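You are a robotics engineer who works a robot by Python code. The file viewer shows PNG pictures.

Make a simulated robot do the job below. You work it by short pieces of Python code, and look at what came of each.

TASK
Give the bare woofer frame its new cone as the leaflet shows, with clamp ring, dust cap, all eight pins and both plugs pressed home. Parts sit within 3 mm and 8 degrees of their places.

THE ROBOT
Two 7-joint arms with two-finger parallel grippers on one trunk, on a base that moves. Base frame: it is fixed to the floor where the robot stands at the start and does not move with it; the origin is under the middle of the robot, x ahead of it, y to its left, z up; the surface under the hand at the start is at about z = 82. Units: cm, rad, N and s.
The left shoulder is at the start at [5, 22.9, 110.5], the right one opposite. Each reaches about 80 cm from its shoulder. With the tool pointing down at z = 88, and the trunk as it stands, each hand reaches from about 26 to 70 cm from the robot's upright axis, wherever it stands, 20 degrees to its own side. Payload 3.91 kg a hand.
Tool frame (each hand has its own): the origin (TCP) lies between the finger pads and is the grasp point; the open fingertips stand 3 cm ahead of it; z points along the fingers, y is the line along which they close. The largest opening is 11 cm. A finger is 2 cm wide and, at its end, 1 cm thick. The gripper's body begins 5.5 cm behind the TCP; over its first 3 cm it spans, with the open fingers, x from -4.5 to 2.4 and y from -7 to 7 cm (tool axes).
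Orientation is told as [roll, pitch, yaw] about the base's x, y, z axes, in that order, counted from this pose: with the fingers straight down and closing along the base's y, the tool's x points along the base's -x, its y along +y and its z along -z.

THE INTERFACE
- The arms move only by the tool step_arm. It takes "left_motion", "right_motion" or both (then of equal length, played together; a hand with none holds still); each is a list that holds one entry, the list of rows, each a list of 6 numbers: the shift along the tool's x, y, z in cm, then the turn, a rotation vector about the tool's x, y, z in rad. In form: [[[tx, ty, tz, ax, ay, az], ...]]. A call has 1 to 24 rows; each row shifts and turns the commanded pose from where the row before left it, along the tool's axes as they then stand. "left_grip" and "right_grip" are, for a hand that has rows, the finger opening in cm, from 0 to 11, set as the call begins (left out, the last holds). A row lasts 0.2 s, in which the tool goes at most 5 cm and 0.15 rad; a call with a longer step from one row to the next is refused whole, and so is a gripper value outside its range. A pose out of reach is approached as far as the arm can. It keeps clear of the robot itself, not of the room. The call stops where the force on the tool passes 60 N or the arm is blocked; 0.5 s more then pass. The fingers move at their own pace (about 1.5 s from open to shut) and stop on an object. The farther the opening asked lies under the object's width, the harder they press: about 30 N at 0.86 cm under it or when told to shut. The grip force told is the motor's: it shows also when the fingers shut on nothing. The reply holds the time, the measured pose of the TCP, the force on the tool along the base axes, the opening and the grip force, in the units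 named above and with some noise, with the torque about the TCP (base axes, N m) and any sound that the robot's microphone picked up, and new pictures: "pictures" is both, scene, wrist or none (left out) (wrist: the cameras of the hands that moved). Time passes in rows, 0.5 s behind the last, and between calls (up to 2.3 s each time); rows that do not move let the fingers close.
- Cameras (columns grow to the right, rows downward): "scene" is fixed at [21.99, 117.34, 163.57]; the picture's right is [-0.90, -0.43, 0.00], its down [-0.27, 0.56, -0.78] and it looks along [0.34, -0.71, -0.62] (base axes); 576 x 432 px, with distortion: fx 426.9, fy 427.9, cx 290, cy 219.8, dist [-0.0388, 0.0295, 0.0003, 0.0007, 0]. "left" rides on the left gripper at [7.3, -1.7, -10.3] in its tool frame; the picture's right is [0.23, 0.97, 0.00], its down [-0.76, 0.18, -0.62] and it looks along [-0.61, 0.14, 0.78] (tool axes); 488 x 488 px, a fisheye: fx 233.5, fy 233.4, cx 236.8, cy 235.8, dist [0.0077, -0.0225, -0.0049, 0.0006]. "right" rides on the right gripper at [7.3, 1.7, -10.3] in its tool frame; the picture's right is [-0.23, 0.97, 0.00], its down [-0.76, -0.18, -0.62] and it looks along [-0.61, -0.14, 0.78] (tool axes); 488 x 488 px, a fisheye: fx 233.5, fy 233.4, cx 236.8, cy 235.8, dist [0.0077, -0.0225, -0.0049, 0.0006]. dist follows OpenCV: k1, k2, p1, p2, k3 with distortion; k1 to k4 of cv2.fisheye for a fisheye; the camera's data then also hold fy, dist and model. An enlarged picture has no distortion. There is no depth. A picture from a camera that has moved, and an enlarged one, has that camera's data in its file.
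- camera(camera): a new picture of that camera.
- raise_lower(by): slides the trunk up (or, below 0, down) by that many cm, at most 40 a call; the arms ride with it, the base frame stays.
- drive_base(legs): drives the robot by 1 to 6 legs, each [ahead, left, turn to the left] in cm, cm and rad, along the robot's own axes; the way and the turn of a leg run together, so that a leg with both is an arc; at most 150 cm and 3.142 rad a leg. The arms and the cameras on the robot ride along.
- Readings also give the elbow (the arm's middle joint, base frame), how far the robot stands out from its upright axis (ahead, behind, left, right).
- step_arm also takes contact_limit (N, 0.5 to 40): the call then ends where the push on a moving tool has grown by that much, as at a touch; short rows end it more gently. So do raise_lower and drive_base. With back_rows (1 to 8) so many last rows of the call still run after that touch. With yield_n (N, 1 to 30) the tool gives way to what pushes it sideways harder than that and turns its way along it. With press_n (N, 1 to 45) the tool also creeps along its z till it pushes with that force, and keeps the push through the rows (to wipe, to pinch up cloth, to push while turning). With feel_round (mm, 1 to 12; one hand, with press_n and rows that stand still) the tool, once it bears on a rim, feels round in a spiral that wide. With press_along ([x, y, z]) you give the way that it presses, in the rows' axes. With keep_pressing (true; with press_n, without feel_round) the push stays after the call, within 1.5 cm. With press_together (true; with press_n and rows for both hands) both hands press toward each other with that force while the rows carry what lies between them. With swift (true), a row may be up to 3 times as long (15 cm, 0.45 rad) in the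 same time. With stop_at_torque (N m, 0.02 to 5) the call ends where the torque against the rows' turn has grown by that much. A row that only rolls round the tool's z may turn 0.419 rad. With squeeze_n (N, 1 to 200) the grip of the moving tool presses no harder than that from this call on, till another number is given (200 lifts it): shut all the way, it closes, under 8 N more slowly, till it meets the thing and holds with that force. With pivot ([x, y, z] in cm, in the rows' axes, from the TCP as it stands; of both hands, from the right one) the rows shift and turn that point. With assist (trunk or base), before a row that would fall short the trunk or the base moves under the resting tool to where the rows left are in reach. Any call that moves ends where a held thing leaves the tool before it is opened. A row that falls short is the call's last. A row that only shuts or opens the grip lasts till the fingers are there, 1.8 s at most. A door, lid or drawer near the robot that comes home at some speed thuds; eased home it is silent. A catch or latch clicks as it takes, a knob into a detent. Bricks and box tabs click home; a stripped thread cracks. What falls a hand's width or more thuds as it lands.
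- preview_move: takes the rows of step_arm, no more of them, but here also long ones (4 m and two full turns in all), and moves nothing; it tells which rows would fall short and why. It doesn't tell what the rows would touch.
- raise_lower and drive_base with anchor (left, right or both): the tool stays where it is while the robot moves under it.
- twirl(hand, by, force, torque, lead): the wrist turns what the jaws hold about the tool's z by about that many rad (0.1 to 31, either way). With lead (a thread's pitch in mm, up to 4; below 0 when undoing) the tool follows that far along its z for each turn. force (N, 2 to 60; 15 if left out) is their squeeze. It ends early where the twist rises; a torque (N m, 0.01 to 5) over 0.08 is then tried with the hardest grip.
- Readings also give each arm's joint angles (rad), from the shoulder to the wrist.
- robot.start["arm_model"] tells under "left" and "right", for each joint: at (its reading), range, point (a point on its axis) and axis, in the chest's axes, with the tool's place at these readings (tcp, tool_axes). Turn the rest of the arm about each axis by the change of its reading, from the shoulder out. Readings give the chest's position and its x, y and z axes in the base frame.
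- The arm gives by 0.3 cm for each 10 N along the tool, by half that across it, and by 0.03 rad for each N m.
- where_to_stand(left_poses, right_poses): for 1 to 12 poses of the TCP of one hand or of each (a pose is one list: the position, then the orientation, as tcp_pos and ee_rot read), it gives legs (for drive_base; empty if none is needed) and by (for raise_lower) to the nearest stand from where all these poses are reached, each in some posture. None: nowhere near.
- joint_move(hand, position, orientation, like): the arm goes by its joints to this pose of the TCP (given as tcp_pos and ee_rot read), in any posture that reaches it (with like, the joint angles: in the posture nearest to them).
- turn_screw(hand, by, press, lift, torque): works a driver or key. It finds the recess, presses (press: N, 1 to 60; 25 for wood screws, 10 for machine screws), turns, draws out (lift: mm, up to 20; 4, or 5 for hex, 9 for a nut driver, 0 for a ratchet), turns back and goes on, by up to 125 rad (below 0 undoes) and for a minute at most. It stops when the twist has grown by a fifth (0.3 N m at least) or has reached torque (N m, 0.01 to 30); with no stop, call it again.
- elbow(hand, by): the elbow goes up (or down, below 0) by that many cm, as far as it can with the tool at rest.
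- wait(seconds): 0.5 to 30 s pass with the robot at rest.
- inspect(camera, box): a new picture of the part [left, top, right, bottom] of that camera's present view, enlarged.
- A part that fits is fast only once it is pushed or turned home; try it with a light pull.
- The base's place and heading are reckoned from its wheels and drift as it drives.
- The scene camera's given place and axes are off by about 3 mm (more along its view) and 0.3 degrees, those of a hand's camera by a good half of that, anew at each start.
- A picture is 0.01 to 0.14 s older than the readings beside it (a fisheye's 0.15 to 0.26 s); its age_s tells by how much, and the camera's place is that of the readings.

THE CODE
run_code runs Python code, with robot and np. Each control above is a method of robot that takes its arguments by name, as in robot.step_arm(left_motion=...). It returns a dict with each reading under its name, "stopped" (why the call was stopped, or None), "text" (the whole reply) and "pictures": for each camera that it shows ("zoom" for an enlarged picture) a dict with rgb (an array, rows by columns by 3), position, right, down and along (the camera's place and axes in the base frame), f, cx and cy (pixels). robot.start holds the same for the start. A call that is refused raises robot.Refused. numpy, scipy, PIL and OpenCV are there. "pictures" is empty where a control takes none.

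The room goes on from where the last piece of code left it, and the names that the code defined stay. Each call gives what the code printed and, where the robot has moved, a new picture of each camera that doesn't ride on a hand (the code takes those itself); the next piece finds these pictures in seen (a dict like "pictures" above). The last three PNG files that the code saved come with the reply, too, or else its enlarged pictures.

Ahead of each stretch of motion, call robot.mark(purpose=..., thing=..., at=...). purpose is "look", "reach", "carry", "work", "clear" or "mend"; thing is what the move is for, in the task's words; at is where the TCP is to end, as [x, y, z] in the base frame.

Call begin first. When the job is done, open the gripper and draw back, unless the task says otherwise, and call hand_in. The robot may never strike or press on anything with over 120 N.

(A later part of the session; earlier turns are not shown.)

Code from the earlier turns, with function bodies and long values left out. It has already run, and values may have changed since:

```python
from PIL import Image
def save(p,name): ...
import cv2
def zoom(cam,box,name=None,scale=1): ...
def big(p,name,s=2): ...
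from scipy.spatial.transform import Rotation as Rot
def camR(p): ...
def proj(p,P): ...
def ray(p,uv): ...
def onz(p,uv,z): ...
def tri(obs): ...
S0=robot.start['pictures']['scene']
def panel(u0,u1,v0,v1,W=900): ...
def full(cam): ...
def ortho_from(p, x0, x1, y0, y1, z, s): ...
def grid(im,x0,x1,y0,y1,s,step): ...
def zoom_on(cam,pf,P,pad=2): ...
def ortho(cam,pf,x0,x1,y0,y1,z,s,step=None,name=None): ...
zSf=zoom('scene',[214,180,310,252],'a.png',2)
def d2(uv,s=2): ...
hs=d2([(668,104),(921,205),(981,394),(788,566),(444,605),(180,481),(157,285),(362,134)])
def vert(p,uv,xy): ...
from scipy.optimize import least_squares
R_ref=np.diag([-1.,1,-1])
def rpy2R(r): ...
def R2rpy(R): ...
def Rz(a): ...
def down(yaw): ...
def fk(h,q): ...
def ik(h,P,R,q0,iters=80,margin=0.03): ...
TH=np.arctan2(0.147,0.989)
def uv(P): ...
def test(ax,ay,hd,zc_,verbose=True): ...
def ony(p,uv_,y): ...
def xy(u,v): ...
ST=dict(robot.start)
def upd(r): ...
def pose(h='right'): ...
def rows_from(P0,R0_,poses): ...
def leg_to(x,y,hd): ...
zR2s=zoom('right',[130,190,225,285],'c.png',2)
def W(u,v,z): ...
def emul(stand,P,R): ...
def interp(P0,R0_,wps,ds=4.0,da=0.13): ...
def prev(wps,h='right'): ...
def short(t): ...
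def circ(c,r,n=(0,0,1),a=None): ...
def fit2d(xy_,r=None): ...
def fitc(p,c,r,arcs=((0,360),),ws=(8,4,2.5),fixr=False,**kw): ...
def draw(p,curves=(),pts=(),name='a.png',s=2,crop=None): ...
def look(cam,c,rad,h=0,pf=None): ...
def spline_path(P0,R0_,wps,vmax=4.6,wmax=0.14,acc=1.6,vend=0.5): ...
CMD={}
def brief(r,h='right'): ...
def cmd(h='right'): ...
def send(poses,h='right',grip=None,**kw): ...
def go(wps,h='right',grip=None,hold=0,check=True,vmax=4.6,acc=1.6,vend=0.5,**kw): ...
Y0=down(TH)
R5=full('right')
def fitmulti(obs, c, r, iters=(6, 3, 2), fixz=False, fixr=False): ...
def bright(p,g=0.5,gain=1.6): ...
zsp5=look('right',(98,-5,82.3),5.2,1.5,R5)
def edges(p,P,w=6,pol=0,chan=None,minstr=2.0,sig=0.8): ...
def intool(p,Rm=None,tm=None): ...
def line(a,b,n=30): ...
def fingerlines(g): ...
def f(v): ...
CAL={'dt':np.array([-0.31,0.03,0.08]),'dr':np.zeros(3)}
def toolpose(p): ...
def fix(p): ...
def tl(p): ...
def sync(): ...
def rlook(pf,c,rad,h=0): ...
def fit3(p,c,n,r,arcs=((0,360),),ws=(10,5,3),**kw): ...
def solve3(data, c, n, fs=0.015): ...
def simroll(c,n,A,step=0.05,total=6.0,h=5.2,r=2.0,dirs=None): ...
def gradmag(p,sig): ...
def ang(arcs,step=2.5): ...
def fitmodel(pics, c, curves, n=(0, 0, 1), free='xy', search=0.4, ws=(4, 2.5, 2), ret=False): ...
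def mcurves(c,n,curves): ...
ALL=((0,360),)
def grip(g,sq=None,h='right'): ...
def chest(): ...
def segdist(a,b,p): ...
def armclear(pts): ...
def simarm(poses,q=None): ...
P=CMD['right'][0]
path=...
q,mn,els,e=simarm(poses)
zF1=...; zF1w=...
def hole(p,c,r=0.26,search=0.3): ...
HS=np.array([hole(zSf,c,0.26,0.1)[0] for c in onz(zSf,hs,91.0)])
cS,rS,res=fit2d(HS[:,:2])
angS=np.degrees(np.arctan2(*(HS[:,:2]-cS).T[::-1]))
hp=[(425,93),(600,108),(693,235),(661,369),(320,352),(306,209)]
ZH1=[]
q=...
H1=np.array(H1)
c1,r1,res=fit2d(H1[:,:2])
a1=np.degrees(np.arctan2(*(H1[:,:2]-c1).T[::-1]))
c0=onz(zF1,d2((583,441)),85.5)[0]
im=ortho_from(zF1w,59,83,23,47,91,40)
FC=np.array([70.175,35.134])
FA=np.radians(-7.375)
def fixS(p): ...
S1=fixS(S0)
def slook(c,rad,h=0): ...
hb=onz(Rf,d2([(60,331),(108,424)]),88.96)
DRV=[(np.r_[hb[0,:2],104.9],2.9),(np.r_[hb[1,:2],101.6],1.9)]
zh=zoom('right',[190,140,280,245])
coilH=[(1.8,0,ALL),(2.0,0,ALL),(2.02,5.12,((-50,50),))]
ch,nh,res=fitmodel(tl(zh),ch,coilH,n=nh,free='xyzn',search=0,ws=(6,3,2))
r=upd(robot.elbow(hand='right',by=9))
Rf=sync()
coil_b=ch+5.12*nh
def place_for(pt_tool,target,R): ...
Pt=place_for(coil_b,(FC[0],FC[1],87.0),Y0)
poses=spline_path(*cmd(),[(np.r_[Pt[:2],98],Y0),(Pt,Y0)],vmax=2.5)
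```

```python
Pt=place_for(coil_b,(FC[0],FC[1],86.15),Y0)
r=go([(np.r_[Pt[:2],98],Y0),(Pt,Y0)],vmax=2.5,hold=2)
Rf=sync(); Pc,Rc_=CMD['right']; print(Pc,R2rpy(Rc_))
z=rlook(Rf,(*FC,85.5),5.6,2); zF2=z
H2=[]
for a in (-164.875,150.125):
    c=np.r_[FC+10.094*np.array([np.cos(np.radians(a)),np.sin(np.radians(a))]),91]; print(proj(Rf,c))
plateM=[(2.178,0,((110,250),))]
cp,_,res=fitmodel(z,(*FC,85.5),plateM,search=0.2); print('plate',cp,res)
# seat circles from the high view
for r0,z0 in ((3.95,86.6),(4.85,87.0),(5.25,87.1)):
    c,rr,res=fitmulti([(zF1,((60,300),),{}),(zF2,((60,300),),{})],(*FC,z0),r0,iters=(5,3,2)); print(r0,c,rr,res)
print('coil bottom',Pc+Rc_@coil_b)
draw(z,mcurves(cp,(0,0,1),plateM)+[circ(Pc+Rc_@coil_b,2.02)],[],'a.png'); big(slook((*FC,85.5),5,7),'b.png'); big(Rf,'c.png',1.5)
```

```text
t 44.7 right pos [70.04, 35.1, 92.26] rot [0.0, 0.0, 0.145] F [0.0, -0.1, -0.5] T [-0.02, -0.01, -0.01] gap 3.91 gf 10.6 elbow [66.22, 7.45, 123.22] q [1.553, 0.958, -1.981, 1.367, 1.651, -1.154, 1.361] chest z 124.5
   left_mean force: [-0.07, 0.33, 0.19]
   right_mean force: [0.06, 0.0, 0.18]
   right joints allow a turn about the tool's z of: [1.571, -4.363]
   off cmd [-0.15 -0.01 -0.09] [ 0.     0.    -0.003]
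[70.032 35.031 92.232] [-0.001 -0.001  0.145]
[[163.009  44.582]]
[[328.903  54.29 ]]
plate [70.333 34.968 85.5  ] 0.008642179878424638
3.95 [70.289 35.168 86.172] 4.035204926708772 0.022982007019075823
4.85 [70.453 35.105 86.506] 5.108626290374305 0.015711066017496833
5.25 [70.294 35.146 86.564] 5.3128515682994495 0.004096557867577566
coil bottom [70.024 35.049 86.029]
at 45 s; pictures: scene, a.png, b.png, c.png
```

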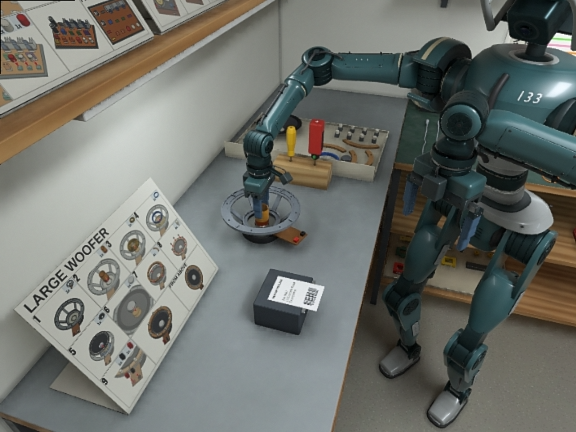

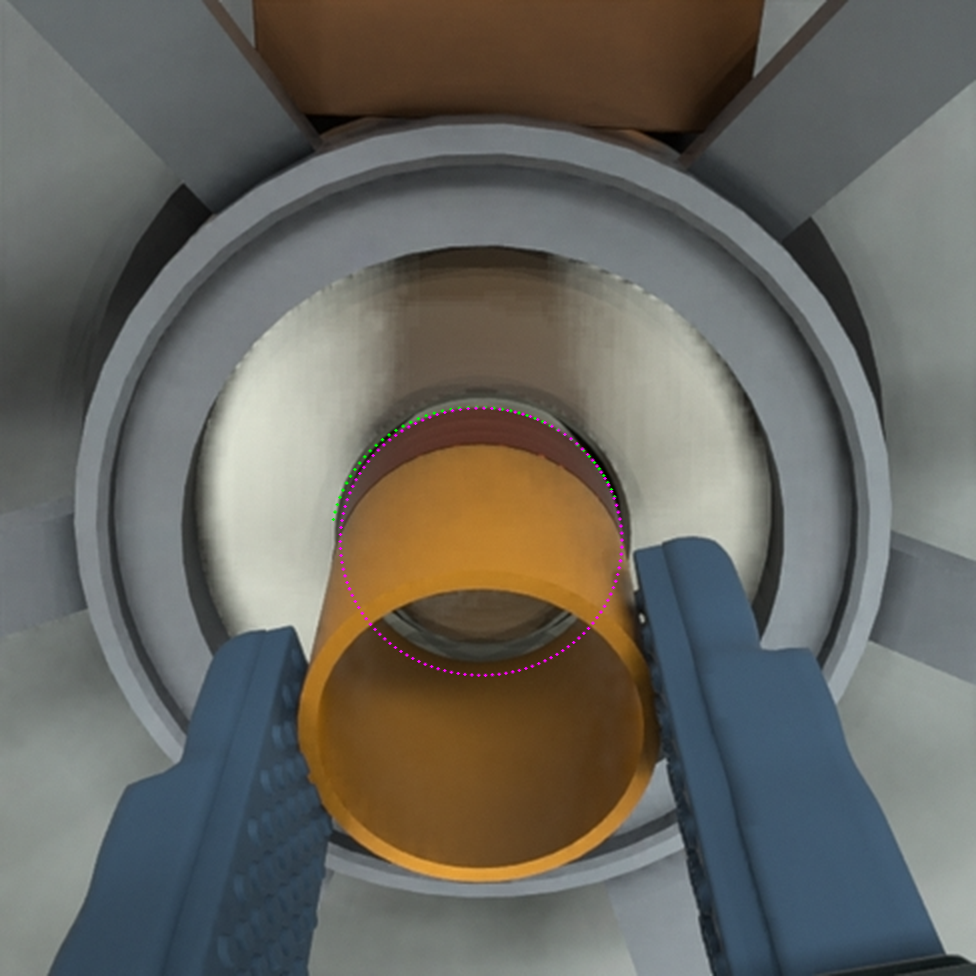

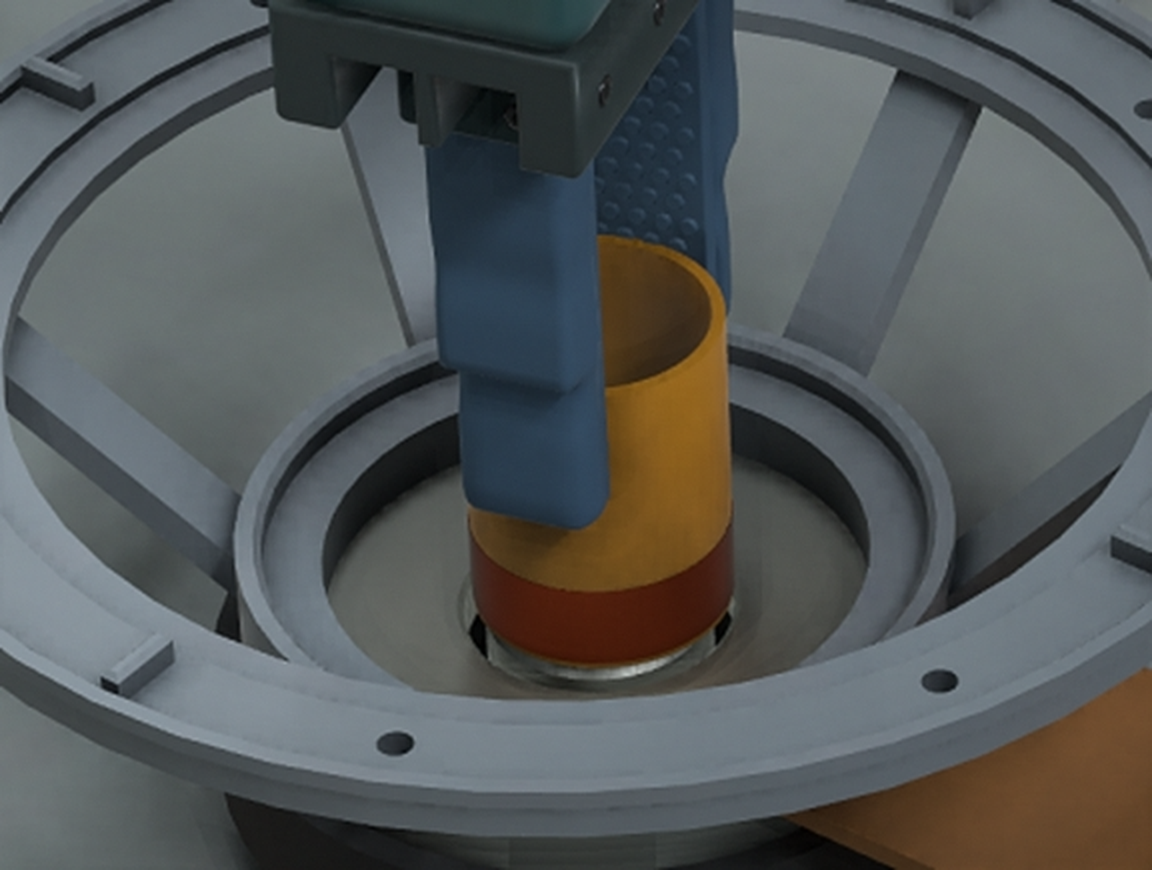

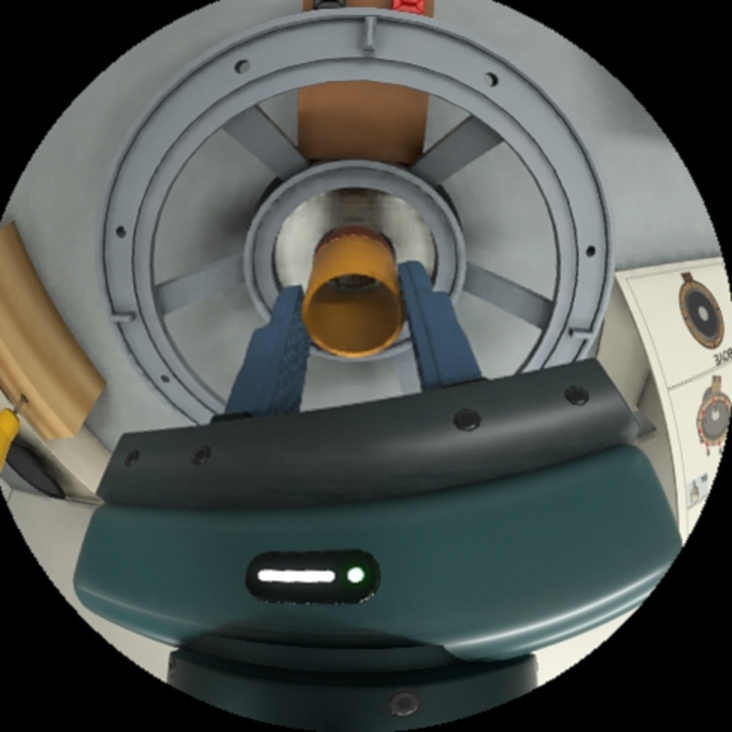

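```python
RH=10.094; HZ=91.0
def holeP(k,c=None,a=None,z=None):
    c=FC if c is None else c; a=FA if a is None else a; t=a+np.radians(22.5+45*k); return np.r_[c[:2]+RH*np.array([np.cos(t),np.sin(t)]),HZ if z is None else z]
def visible(pf,P):
    # not behind the gripper's body and inside the picture circle
    q=proj(pf,P)[0]; Pt,Rt=toolpose(pf); d=Rt.T@(P-pf['position'])
    return np.hypot(q[0]-237,q[1]-236)<232 and 8<q[1] and -d[0]/d[2]<0.98 and d[2]>0
def frame_pose(pf,ks=range(8),z=None,r=0.265,search=0.3,show=None,tilt=False):
    obs=[]; ims=[]
    for k in ks:
        P=holeP(k,z=z)
        if not visible(pf,P): continue
        try:
            zz=rlook(pf,P,1.0); c,_,res=fitmodel(zz,P,[(r,0,ALL)],search=search,ws=(3,2)); _,rr,res,pts=fitc(zz,c,r,ws=(2,))
        except Exception as e: continue
        good=abs(rr-r)<0.02 and res<0.008 and len(pts)>90
        ims.append(cv2.resize(draw(zz,[circ(c,r)],name=None,s=1),(300,300)))
        if good: obs.append((k,ray(zz,proj(zz,c))[0]))
    if show and ims: Image.fromarray(np.hstack(ims)).save(show)
    o_=pf['position']; z0=HZ if z is None else z
    def f(v):
        Q=Rot.from_rotvec([v[4]*tilt,v[5]*tilt,0]).as_matrix(); c=np.r_[v[:2],z0+v[2]]
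        return np.concatenate([np.cross(c+Q@(holeP(k,np.zeros(2),v[3],0))-o_,d) for k,d in obs]+[1e-4*v[4:]])
    o=least_squares(f,[*FC,0,FA,0,0]); print('frame from holes',[k for k,_ in obs],o.x[:3].round(3),'yaw %.2f'%np.degrees(o.x[3]),o.x[4:].round(4) if tilt else '','res %.4f'%np.abs(o.fun).max())
    return o.x[:3],o.x[3]
fc2,fa2=frame_pose(Rf,show='a.png'); frame_pose(Rf,tilt=True)
print('coil bottom',Pc+Rc_@coil_b)
# profile of the frame from two views
def prof(obs,r,z,arcs,iters=(4,2.5,2)):
    v=np.array([r,z])
    for w in iters:
        data=[]
        for p,c in obs:
            es=[edges(p,circ(np.r_[c[:2],v[1]+c[2]],v[0],a=a),w) for a in ang(arcs)]; data.append((p,c,np.vstack([x[ok] for x,ok in es])))
        o=least_squares(lambda v:np.concatenate([np.linalg.norm(onz(p,e,v[1]+c[2])[:,:2]-c[:2],axis=1)-v[0] for p,c,e in data]),v,loss='cauchy',f_scale=0.012); v=o.x
    return v.round(3),round(float(np.median(np.abs(o.fun))),4)
fc1=np.array([70.17,35.134,0])
def polar(p,c,z,r0,r1,a0=0,a1=360,s=200,na=900):
    rr=np.linspace(r1,r0,int((r1-r0)*s)); aa=np.radians(np.linspace(a0,a1,na)); A,Rr=np.meshgrid(aa,rr)
    P=np.stack([c[0]+Rr*np.cos(A),c[1]+Rr*np.sin(A),np.full_like(A,z)],-1).reshape(-1,3); q=proj(p,P).astype(np.float32).reshape(len(rr),na,2)
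    im=cv2.remap(p['rgb'],q[...,0],q[...,1],cv2.INTER_CUBIC)
    for r in np.arange(np.ceil(r0*5)/5,r1,0.2):
        y=int((r1-r)*s); cv2.line(im,(0,y),(14,y),(255,255,0),1); cv2.putText(im,'%.1f'%r,(16,y+4),0,0.4,(255,255,0),1)
    return im
Image.fromarray(np.vstack([polar(zF2,fc2,86.6+fc2[2],3.6,5.7),polar(zF1,fc1,86.6,3.6,5.7)])).save('b.png')
```

```text
frame from holes [2, 3, 4, 5, 6] [70.12  35.072 -0.009] yaw -7.30  res 0.0051
frame from holes [2, 3, 4, 5, 6] [70.119 35.069 -0.003] yaw -7.29 [ 0.001 -0.001] res 0.0004
coil bottom [70.024 35.049 86.029]
at 45 s; pictures: a.png, b.png
```

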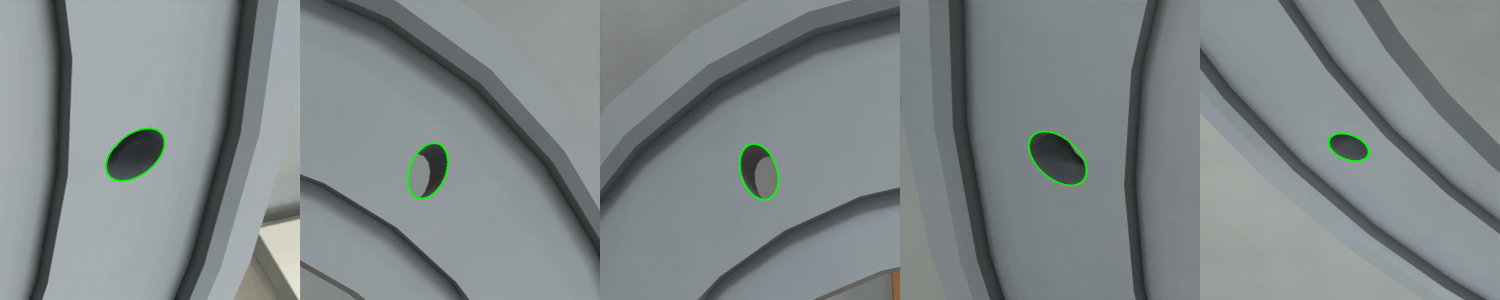

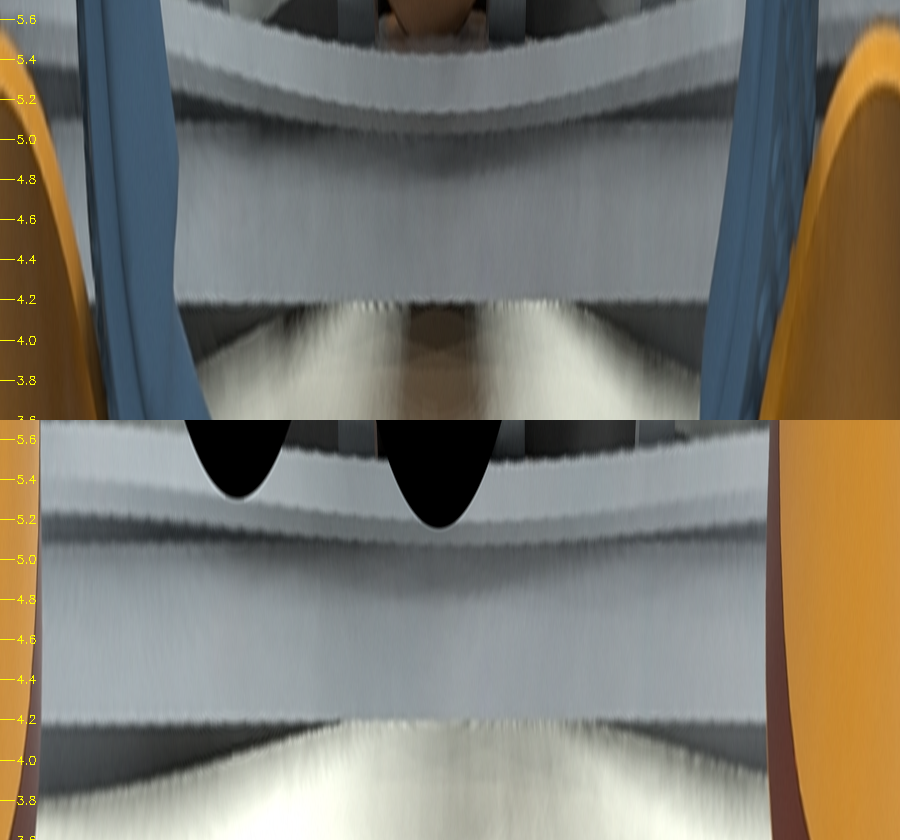

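```python
P,R=CMD['right']; d=np.r_[fc2[:2]-(P+R@coil_b)[:2],0]
poses=[(P+d+[0,0,-0.1],R),(P+d+[0,0,-0.25],R)]+[(P+d+[0,0,-0.25-0.2*k],R) for k in range(1,13)]
r=send(poses,contact_limit=3)
Rf=fix(full('right')); Pc,Rc_=toolpose(Rf); print(Pc,'coil bottom',Pc+Rc_@coil_b); fc3,_=frame_pose(Rf)
big(rlook(Rf,(*FC,85.5),4,4),'a.png'); big(slook((*FC,85.5),5,7),'b.png')
```

```text
t 47.6 right pos [70.2, 35.1, 90.52] rot [-0.002, 0.0, 0.145] F [0.1, -0.3, -0.2] T [-0.02, -0.01, 0.0] gap 3.91 gf 10.0 elbow [66.03, 8.38, 122.26] q [1.51, 0.942, -1.977, 1.335, 1.648, -1.121, 1.351] chest z 124.5
   right joints allow a turn about the tool's z of: [1.571, -4.363]
   stopped in row 12 (right hand): the force on the tool changed by as much as was asked; the commanded pose now lies on the row's line, as far along as the tool got
[70.238 35.198 90.594] coil bottom [70.24  35.214 84.391]
frame from holes [2, 3, 4, 5, 6] [70.226 35.218  0.058] yaw -7.34  res 0.0091
at 48 s; pictures: scene, a.png, b.png
```

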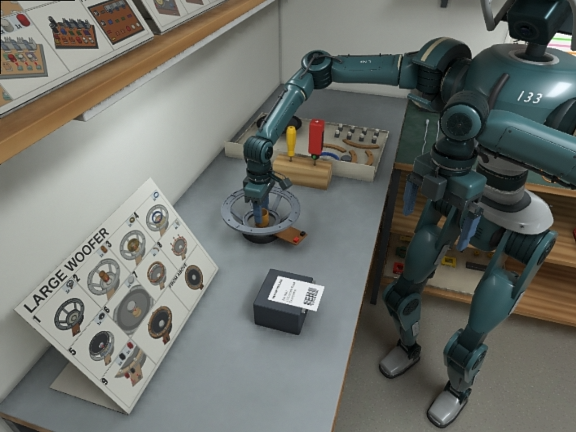

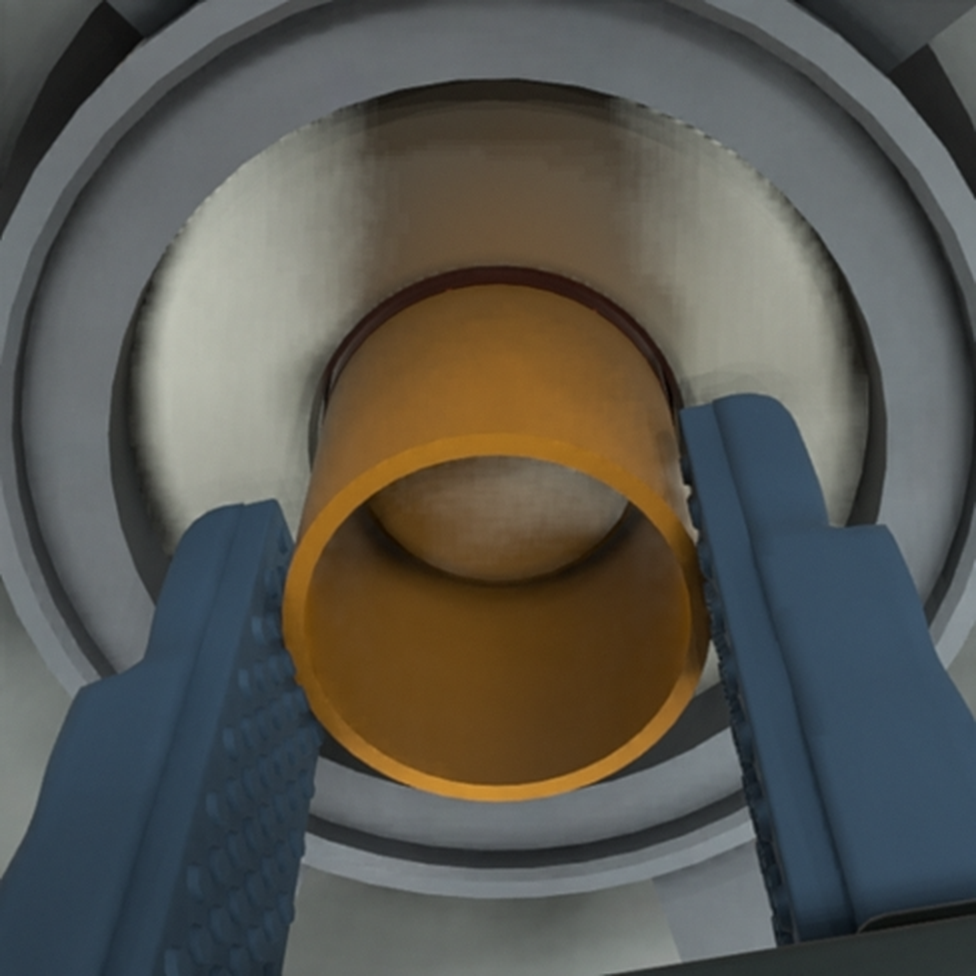

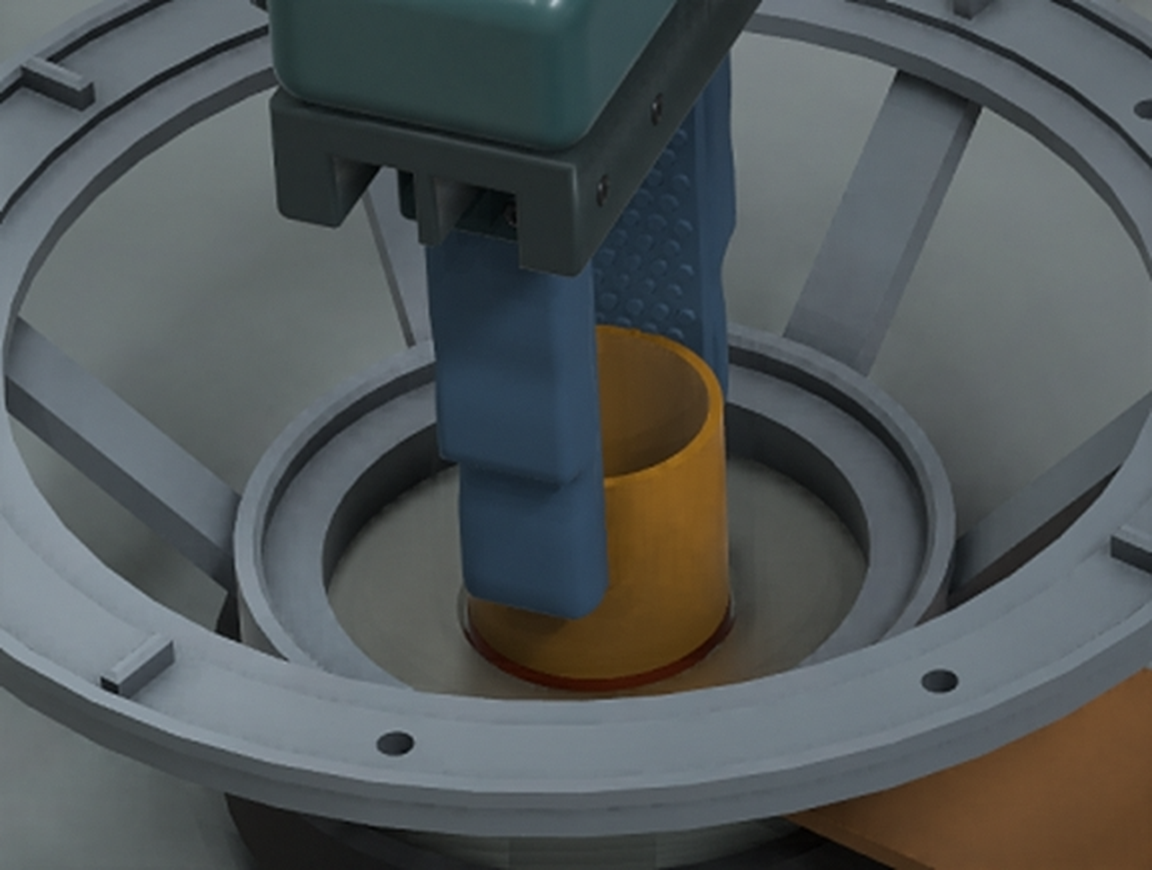

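```python
zs5=fix(zsp5); big(zs5,'a.png')
im=ortho_from(fix(R5),74,110,-38,4,82.6,24); Image.fromarray(grid(im,74,110,-38,4,24,2)).save('b.png')
z2s=fix(zR2s)
ct=onz(z2s,d2((352,792)),83.8)[0]
for r0 in (2.05,2.3): print('collar',fitc(z2s,ct,r0,ws=(3,2))[:3])
cb=onz(z2s,d2((365,760)),82.7)[0]; print('outer',fitc(z2s,cb,5.0,arcs=((150,200),(-20,30),(300,330)),ws=(8,4,2))[:3])
draw(z2s,[circ(ct,2.05),circ(ct,2.3),circ(cb,5.0)],[],'c.png')
```

```text
collar (array([98.214, -5.016, 83.8  ]), 2.052711287179151, 0.0031301394808465055)
collar (array([98.212, -5.013, 83.8  ]), 2.391360716503984, 0.004869938078041702)
outer (array([98.416, -5.   , 82.7  ]), 5.188648835313412, 0.004713147888200986)
at 48 s; pictures: a.png, b.png, c.png
```

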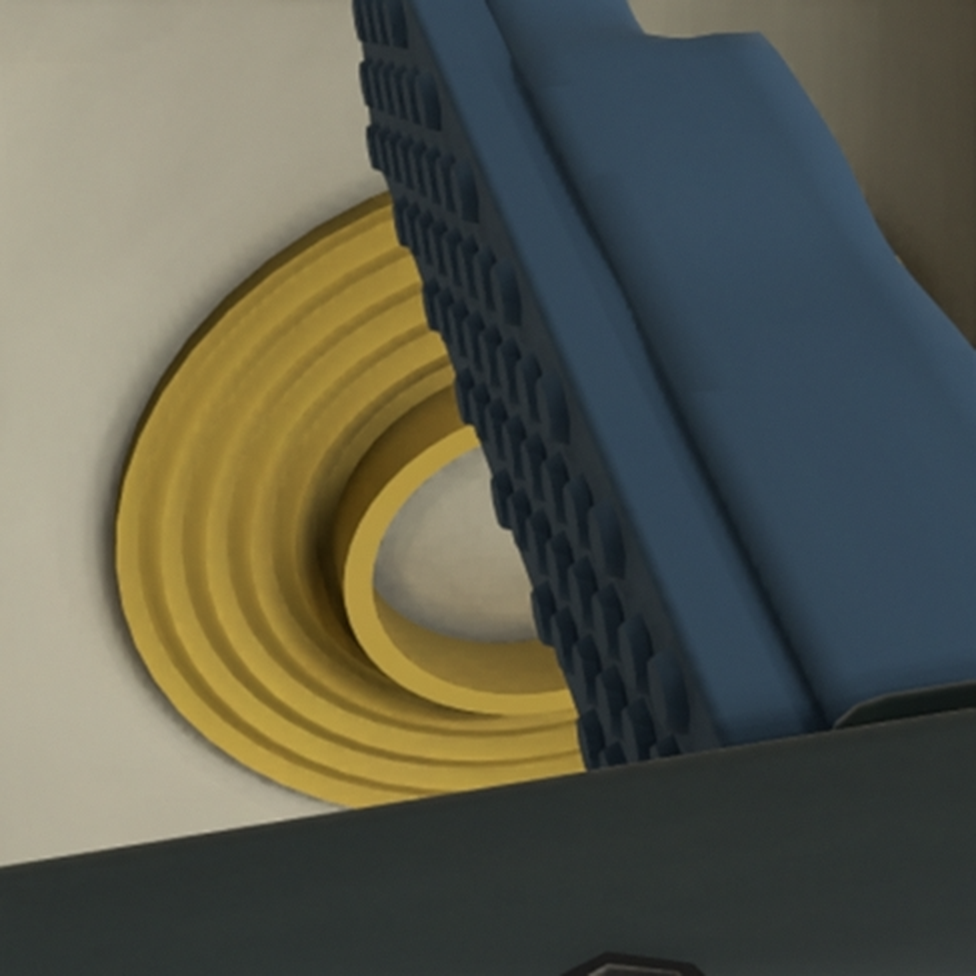

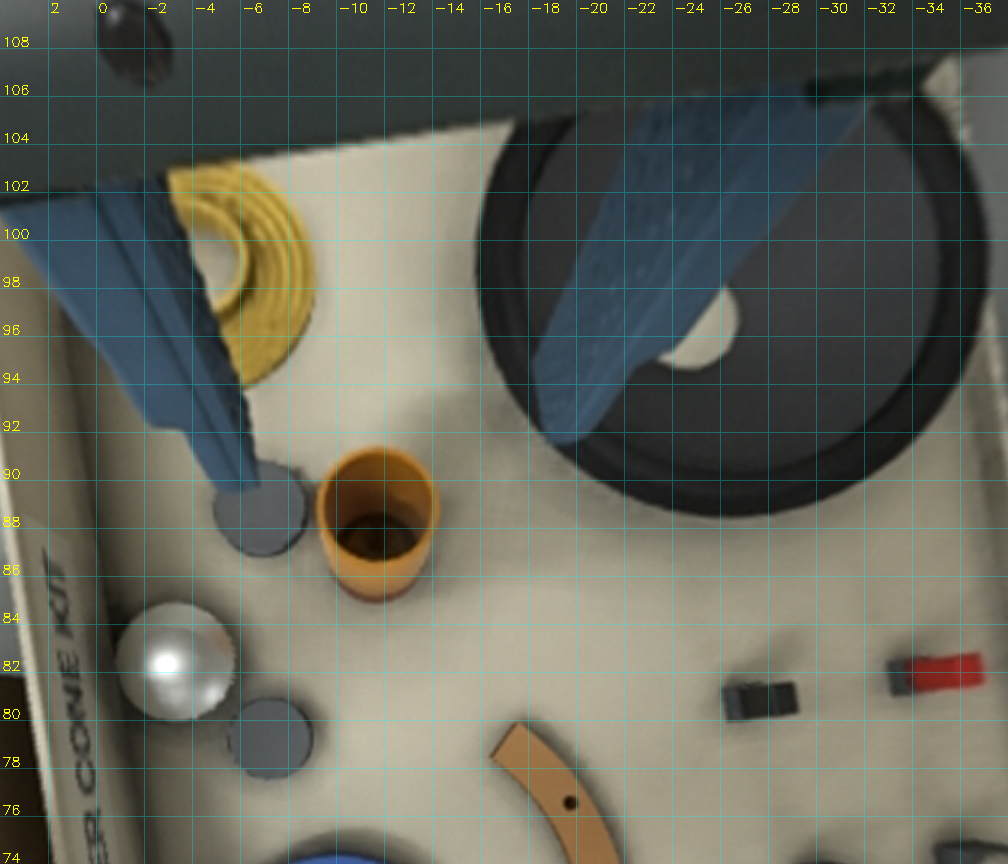

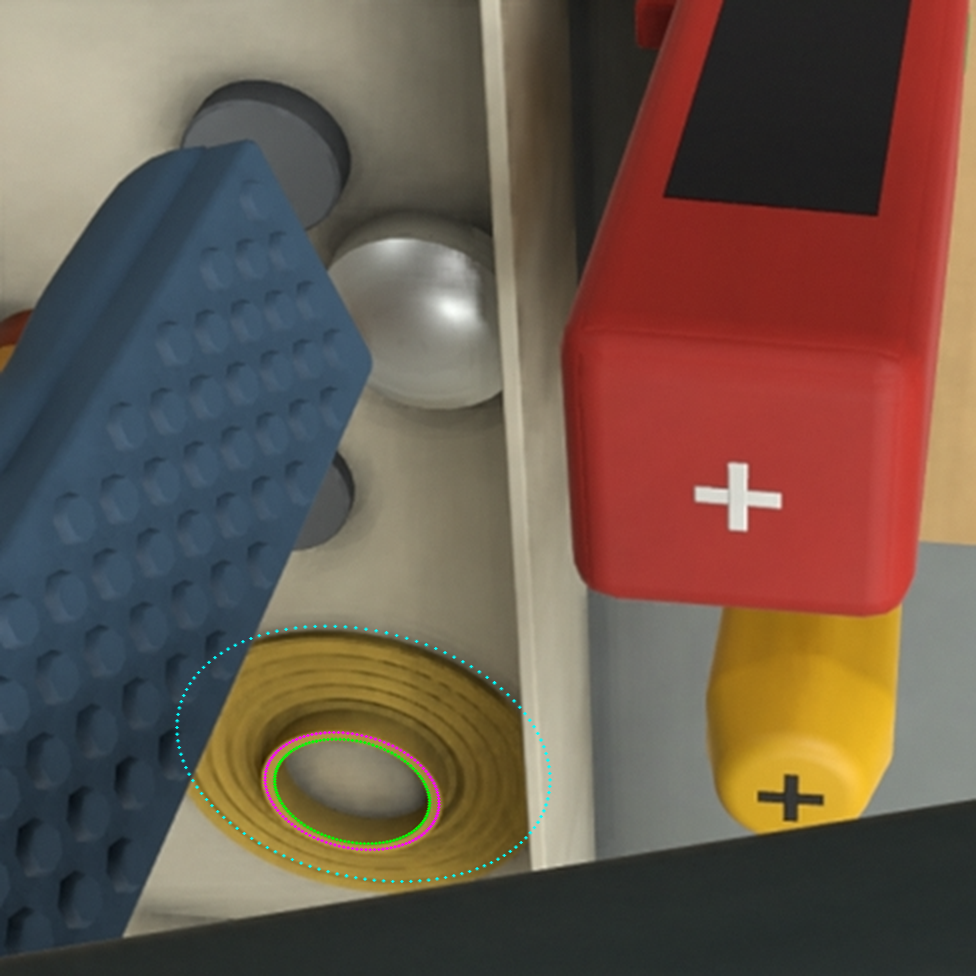

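```python
CAL['dt']=np.array([-0.31,0.0,0.08])
def tilt(yaw,t): return Rz(yaw)@Rot.from_rotvec([0,-t,0]).as_matrix()@R_ref
def go(wps,h='right',grip=None,hold=0,pre=0,vmax=4.6,acc=1.6,vend=0.5,minclear=2.5,dry=False,**kw):
    P,R=cmd(h); poses=[(P,R)]*pre+spline_path(P,R,wps,vmax=vmax,acc=acc,vend=vend); poses+=[poses[-1]]*hold
    q,mn,els,e=simarm(poses)
    t=robot.preview_move(**{h+'_motion':[rows_from(P,R,poses[:24])]})['text']
    if dry: print(len(poses),'rows; clear %.1f'%mn,'q',q.round(2),'elbow',els[-1].round(1),'max elbow z %.1f'%els[:,2].max(),t[:200]); return poses
    if len(poses)>24: raise ValueError('too many rows %d'%len(poses))
    if 'short' in t: raise ValueError(t)
    if mn<minclear: raise ValueError('arm near the drivers %.1f'%mn)
    return send(poses,h,grip,**kw)
RS=tilt(TH,np.radians(25)); print(RS)
Rf=sync(); P,R=CMD['right']
sp=np.array([98.3,-4.1,83.0])
def tcp_for_tip(tip,R): return np.array(tip,float)-3*R[:,2]
hov=tcp_for_tip(sp+[0,0,5.5],RS)
path=[(P+[0,0,5],Y0),(W(73,14,107),Y0),(W(73,2,112),Y0),(W(74,-13,112),tilt(TH,0.1)),(W(84,-21,104),tilt(TH,0.33)),(hov,RS)]
poses=go(path,pre=1,hold=2,dry=True); print(np.array([np.r_[uv(p),p[2]] for p,_ in poses]).round(1).tolist())
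```

```text
[[-0.896 -0.147  0.418]
 [-0.133  0.989  0.062]
 [-0.423  0.    -0.906]]
24 rows; clear 8.0 q [ 2.89  2.07 -2.54  0.96  0.93 -1.1   0.17] elbow [ 60.  -12.7 110.7] max elbow z 126.8 every row is in reach
[[74.6, 24.5, 90.6], [74.6, 24.5, 91.9], [74.6, 24.5, 94.7], [74.5, 23.4, 98.9], [74.0, 20.5, 102.3], [73.5, 17.0, 105.0], [72.9, 13.2, 107.5], [72.8, 9.3, 109.8], [72.9, 5.1, 111.5], [73.0, 0.7, 112.0], [73.1, -3.9, 112.0], [73.2, -8.4, 112.0], [73.9, -12.8, 112.0], [76.3, -16.3, 110.6], [79.3, -18.8, 108.2], [82.4, -20.5, 105.5], [85.7, -21.2, 102.4], [88.8, -21.2, 99.2], [91.7, -20.5, 95.8], [93.9, -19.5, 93.1], [95.1, -18.7, 91.6], [95.4, -18.5, 91.2], [95.4, -18.5, 91.2], [95.4, -18.5, 91.2]]
at 48 s; pictures: scene
```

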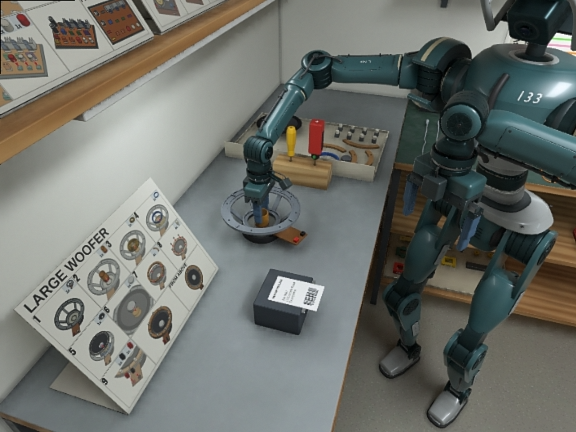

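```python
def handpts(P,R,g=7):
    pts=[(x,y,z) for x in(-1,1) for y in(-g/2-1.6,0,g/2+1.6) for z in(3,0,-3)]
    pts+=[(x,y,z) for x in(-4.5,-1,2.4) for y in(-7,-3.5,0,3.5,7) for z in(-5.5,-8.5)]
    pts+=[(x,y,z) for x in(-6.8,3) for y in(-5,0,5) for z in(-8.5,-12)]
    pts+=[(x,y,z) for x in(5.5,9.8) for y in(-0.5,4) for z in(-8.3,-12)]
    return P+np.array(pts)@R.T
def handclear(poses,g=7,extra=None):
    mn=99
    for P,R in poses:
        pts=handpts(P,R,g)
        if extra is not None: pts=np.vstack([pts,P+extra@R.T])
        for top,rad in DRV:
            dh=np.maximum(np.linalg.norm(pts[:,:2]-top[:2],axis=1)-rad,0); dz=np.maximum(pts[:,2]-top[2],0); mn=min(mn,np.hypot(dh,dz).min())
    return round(float(mn),1)
path=[(P+[0,0,5],Y0),(W(79,17,101),tilt(TH,0.05)),(W(88,0,102),tilt(TH,0.22)),(W(93,-13,98.5),tilt(TH,0.37)),(hov,RS)]
poses=go(path,pre=1,hold=2,dry=True); print(handclear(poses)); print(np.array([np.r_[uv(p),p[2]] for p,_ in poses]).round(1).tolist())
q=simarm(poses)[0]; print(simarm(interp(hov,RS,[(hov-[0,0,5.5],RS)]),q)[:2])
```

```text
19 rows; clear 9.4 q [ 1.75  1.63 -2.4   0.96  1.84 -0.62  0.29] elbow [ 63.7 -12.5 122.9] max elbow z 126.0 every row is in reach
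3.4
[[74.6, 24.5, 90.6], [74.6, 24.5, 91.8], [74.6, 24.5, 94.6], [75.6, 22.9, 98.3], [77.6, 19.5, 100.3], [79.8, 15.7, 101.2], [81.9, 11.8, 101.5], [84.1, 7.9, 101.8], [86.1, 3.9, 101.9], [88.0, -0.1, 102.0], [89.7, -4.2, 101.6], [91.2, -8.3, 100.5], [92.7, -12.2, 98.9], [94.0, -15.5, 96.3], [94.9, -17.4, 93.4], [95.3, -18.3, 91.6], [95.4, -18.5, 91.2], [95.4, -18.5, 91.2], [95.4, -18.5, 91.2]]
(array([ 1.382,  1.415, -2.512,  0.799,  2.555, -0.404, -0.048]), np.float64(8.0336910381307))
at 48 s; pictures: scene
```

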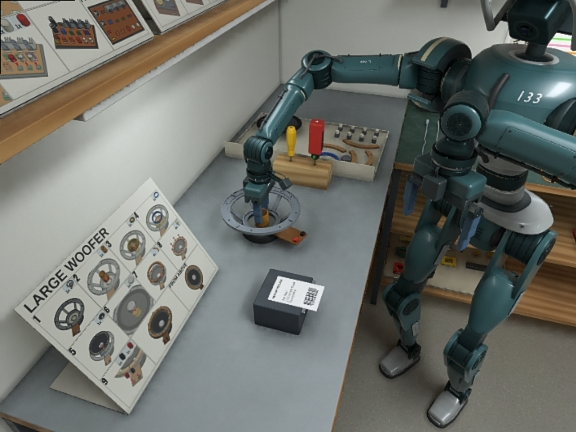

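```python
robot.mark(purpose='clear',thing='voice coil',at=list(P+[0,0,5]))
r=grip(6.6)
robot.mark(purpose='reach',thing='spider',at=list(hov-[0,0,5.3]))
path=[(P+[0,0,5],Y0),(W(79,17,101.5),tilt(TH,0.05)),(W(88.5,0,103),tilt(TH,0.22)),(W(93.5,-13,99),tilt(TH,0.37)),(hov,RS)]
r=go(path,hold=2)
Rf=sync(); big(Rf,'a.png',2)
z=rlook(Rf,(98.3,-4.1,82.6),5.4,1.3); zsp=z; big(z,'b.png'); big(slook((*FC,85.5),7,5),'c.png')
```

```text
t 48.3 right pos [70.2, 35.1, 90.51] rot [-0.002, 0.0, 0.145] F [-0.1, 0.5, -0.2] T [0.0, -0.01, 0.0] gap 6.60 gf 0.0 elbow [66.03, 8.38, 122.26] q [1.51, 0.942, -1.977, 1.335, 1.648, -1.121, 1.351] chest z 124.5
   left_mean force: [0.17, -0.1, 0.1]
   right_mean force: [-0.2, -0.18, 0.46]
   right joints allow a turn about the tool's z of: [1.571, -4.363]
   off cmd [-0.04 -0.1  -0.08] [-0.001  0.003  0.   ]
t 52.0 right pos [97.05, -4.28, 91.02] rot [0.005, -0.431, 0.15] F [0.0, -0.1, 1.0] T [0.03, 0.0, 0.01] gap 6.60 gf 0.1 elbow [63.88, -12.24, 122.96] q [1.682, 1.62, -2.353, 0.955, 1.873, -0.614, 0.265] chest z 124.4
   left_mean force: [-0.16, 0.24, 0.02]
   right_mean force: [-0.13, 0.13, 0.25]
   right joints allow a turn about the tool's z of: [2.618, -3.316]
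   off cmd [ 0.    0.01 -0.2 ] [0.004 0.006 0.005]
at 52 s; pictures: scene, a.png, b.png, c.png
```

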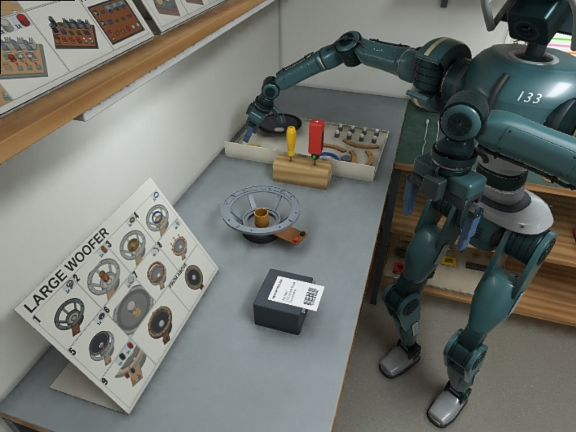

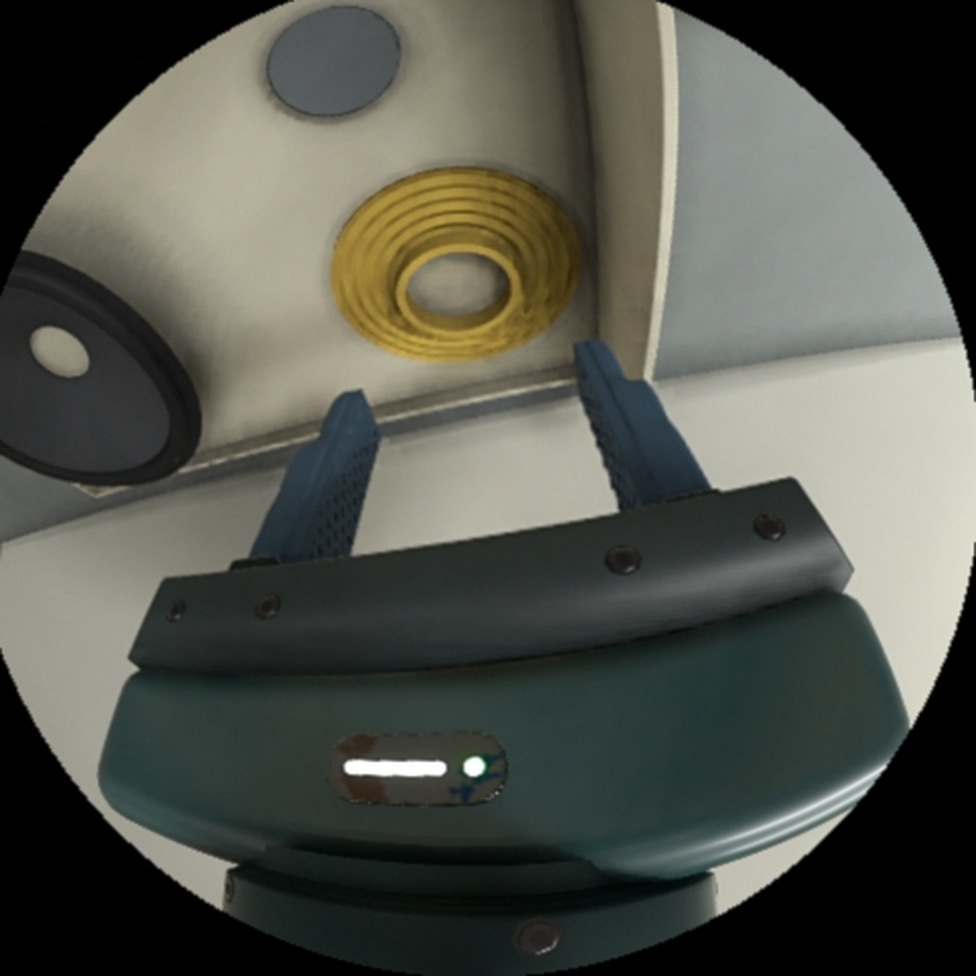

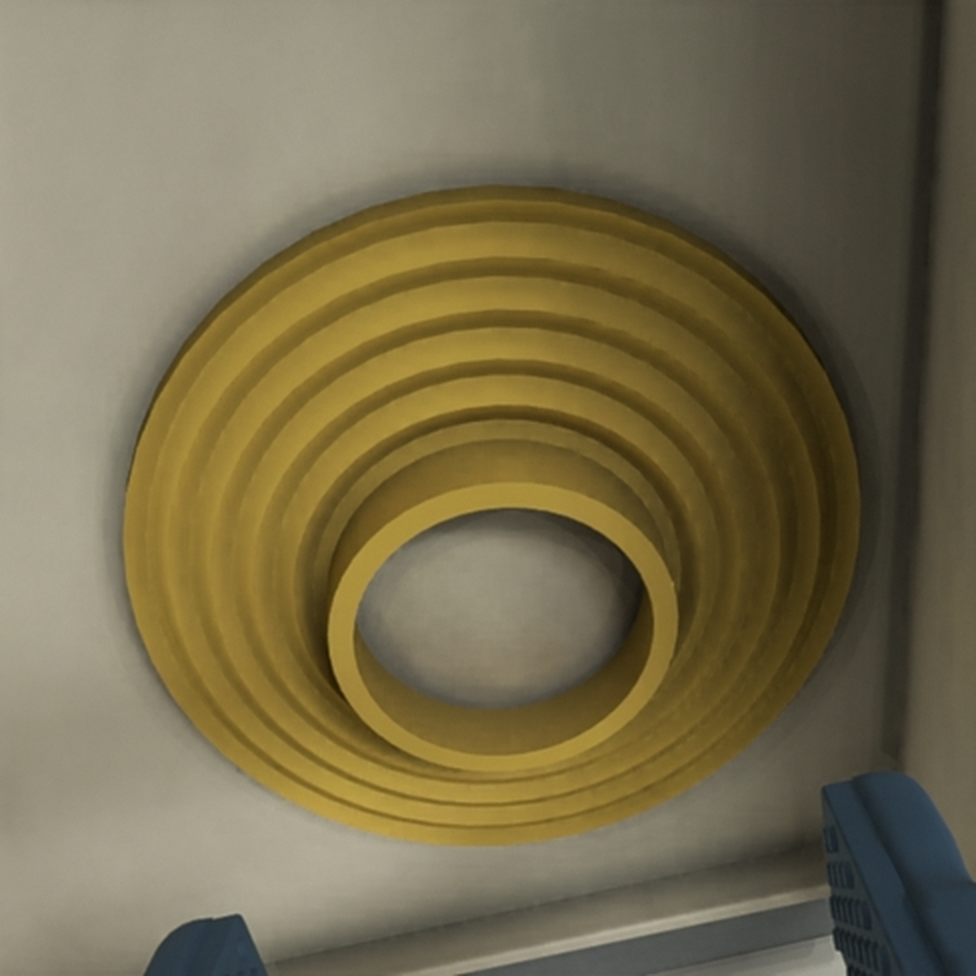

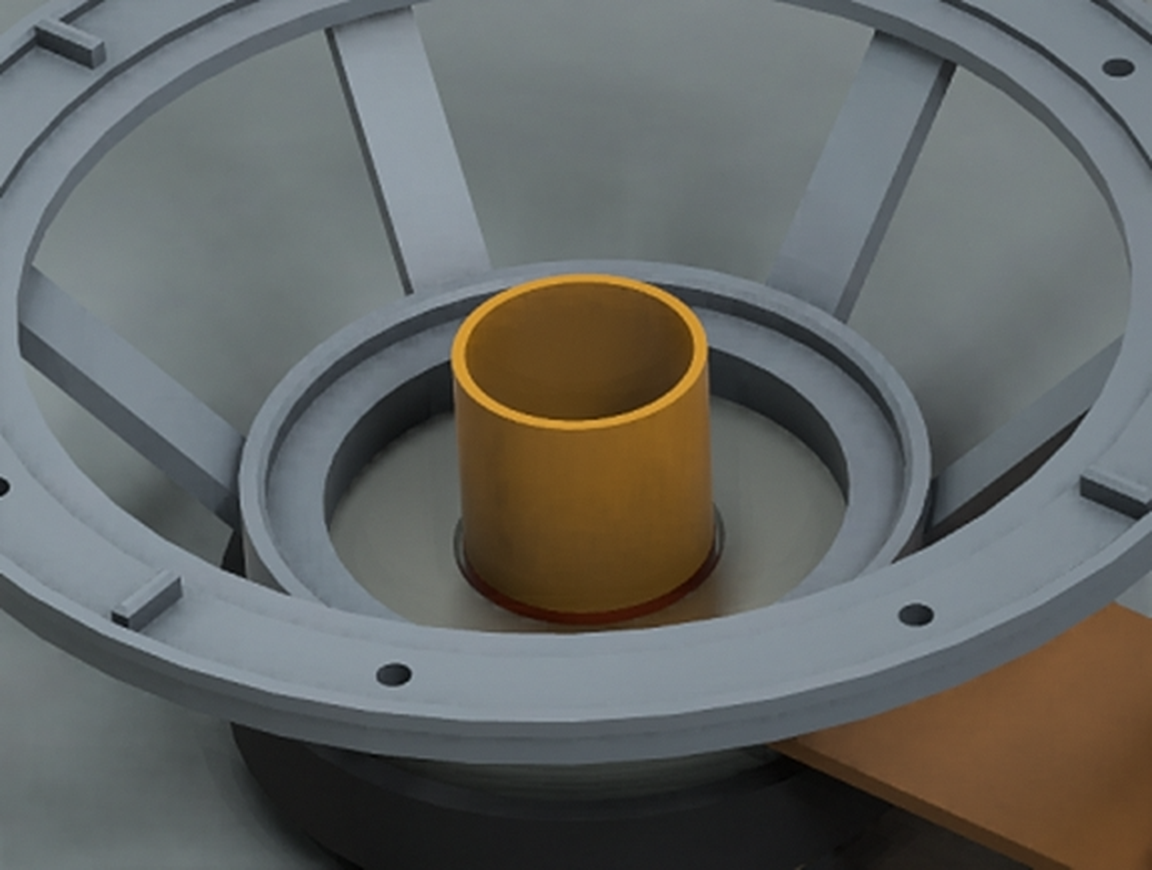

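```python
z=zsp
cb,rb,res,_=fitc(z,onz(z,d2((490,560)),82.58)[0]*0+[98.3,-4.1,82.58],5.0,arcs=((130,250),),ws=(14,8,3)); print('bottom near',cb,rb,res)
for zt_ in (82.7,82.8,82.9): print('top far',fitc(z,[cb[0],cb[1],zt_],5.0,arcs=((-80,90),),ws=(8,3))[:3])
for zt_ in (83.7,83.9,84.1):
    c0=onz(z,d2((503,632)),zt_)[0]; ci,ri,res,_=fitc(z,c0,2.05,ws=(8,3)); co,ro,res,_=fitc(z,ci,2.39,ws=(3,2)); print(zt_,ci,ri,co,ro)
print('hole bottom far',fitc(z,[ci[0],ci[1],82.58],2.07,arcs=((-50,60),),ws=(8,3))[:3])
print(fitmulti([(z,ALL,{}),(zs5,((200,380),),{})],(98.3,-4.1,83.8),2.39,iters=(6,3,2)))
zkc=rlook(Rf,(96.5,-24.3,82.6),3); big(bright(zkc),'a.png'); zke=fix(zoom('right',[50,160,110,250])); big(bright(zke),'b.png')
print(onz(Rf,d2([(600,380),(582,100)]),82.58),onz(Rf,d2([(645,382),(660,100)]),88.4))
```

```text
bottom near [98.208 -4.174 82.58 ] 4.877375265903755 0.007420667892214183
top far (array([97.948, -4.038, 82.7  ]), 5.014960634529713, 0.026841291030756054)
top far (array([97.644, -4.083, 82.8  ]), 5.187736155665691, 0.027362180331919284)
top far (array([98.282, -4.149, 82.9  ]), 4.992271604382069, 0.0033415352755881145)
83.7 [98.298 -4.146 83.7  ] 2.04652358794698 [98.296 -4.145 83.7  ] 2.3789800099865928
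83.9 [98.125 -4.148 83.9  ] 2.0169385783950844 [98.123 -4.147 83.9  ] 2.3445914176334117
84.1 [97.787 -4.209 84.1  ] 2.1462847326338883 [97.819 -4.17  84.1  ] 2.422672452513782
hole bottom far (array([98.177, -4.186, 82.58 ]), 1.8694250844997975, 0.030888120862384794)
(array([98.097, -4.147, 84.031]), 2.3858123317373026, 0.012555378745003676)
[[106.146   2.981  82.58 ]
 [ 90.949   0.337  82.58 ]] [[98.752  1.861 88.4  ]
 [88.983  0.174 88.4  ]]
at 52 s; pictures: a.png, b.png
```

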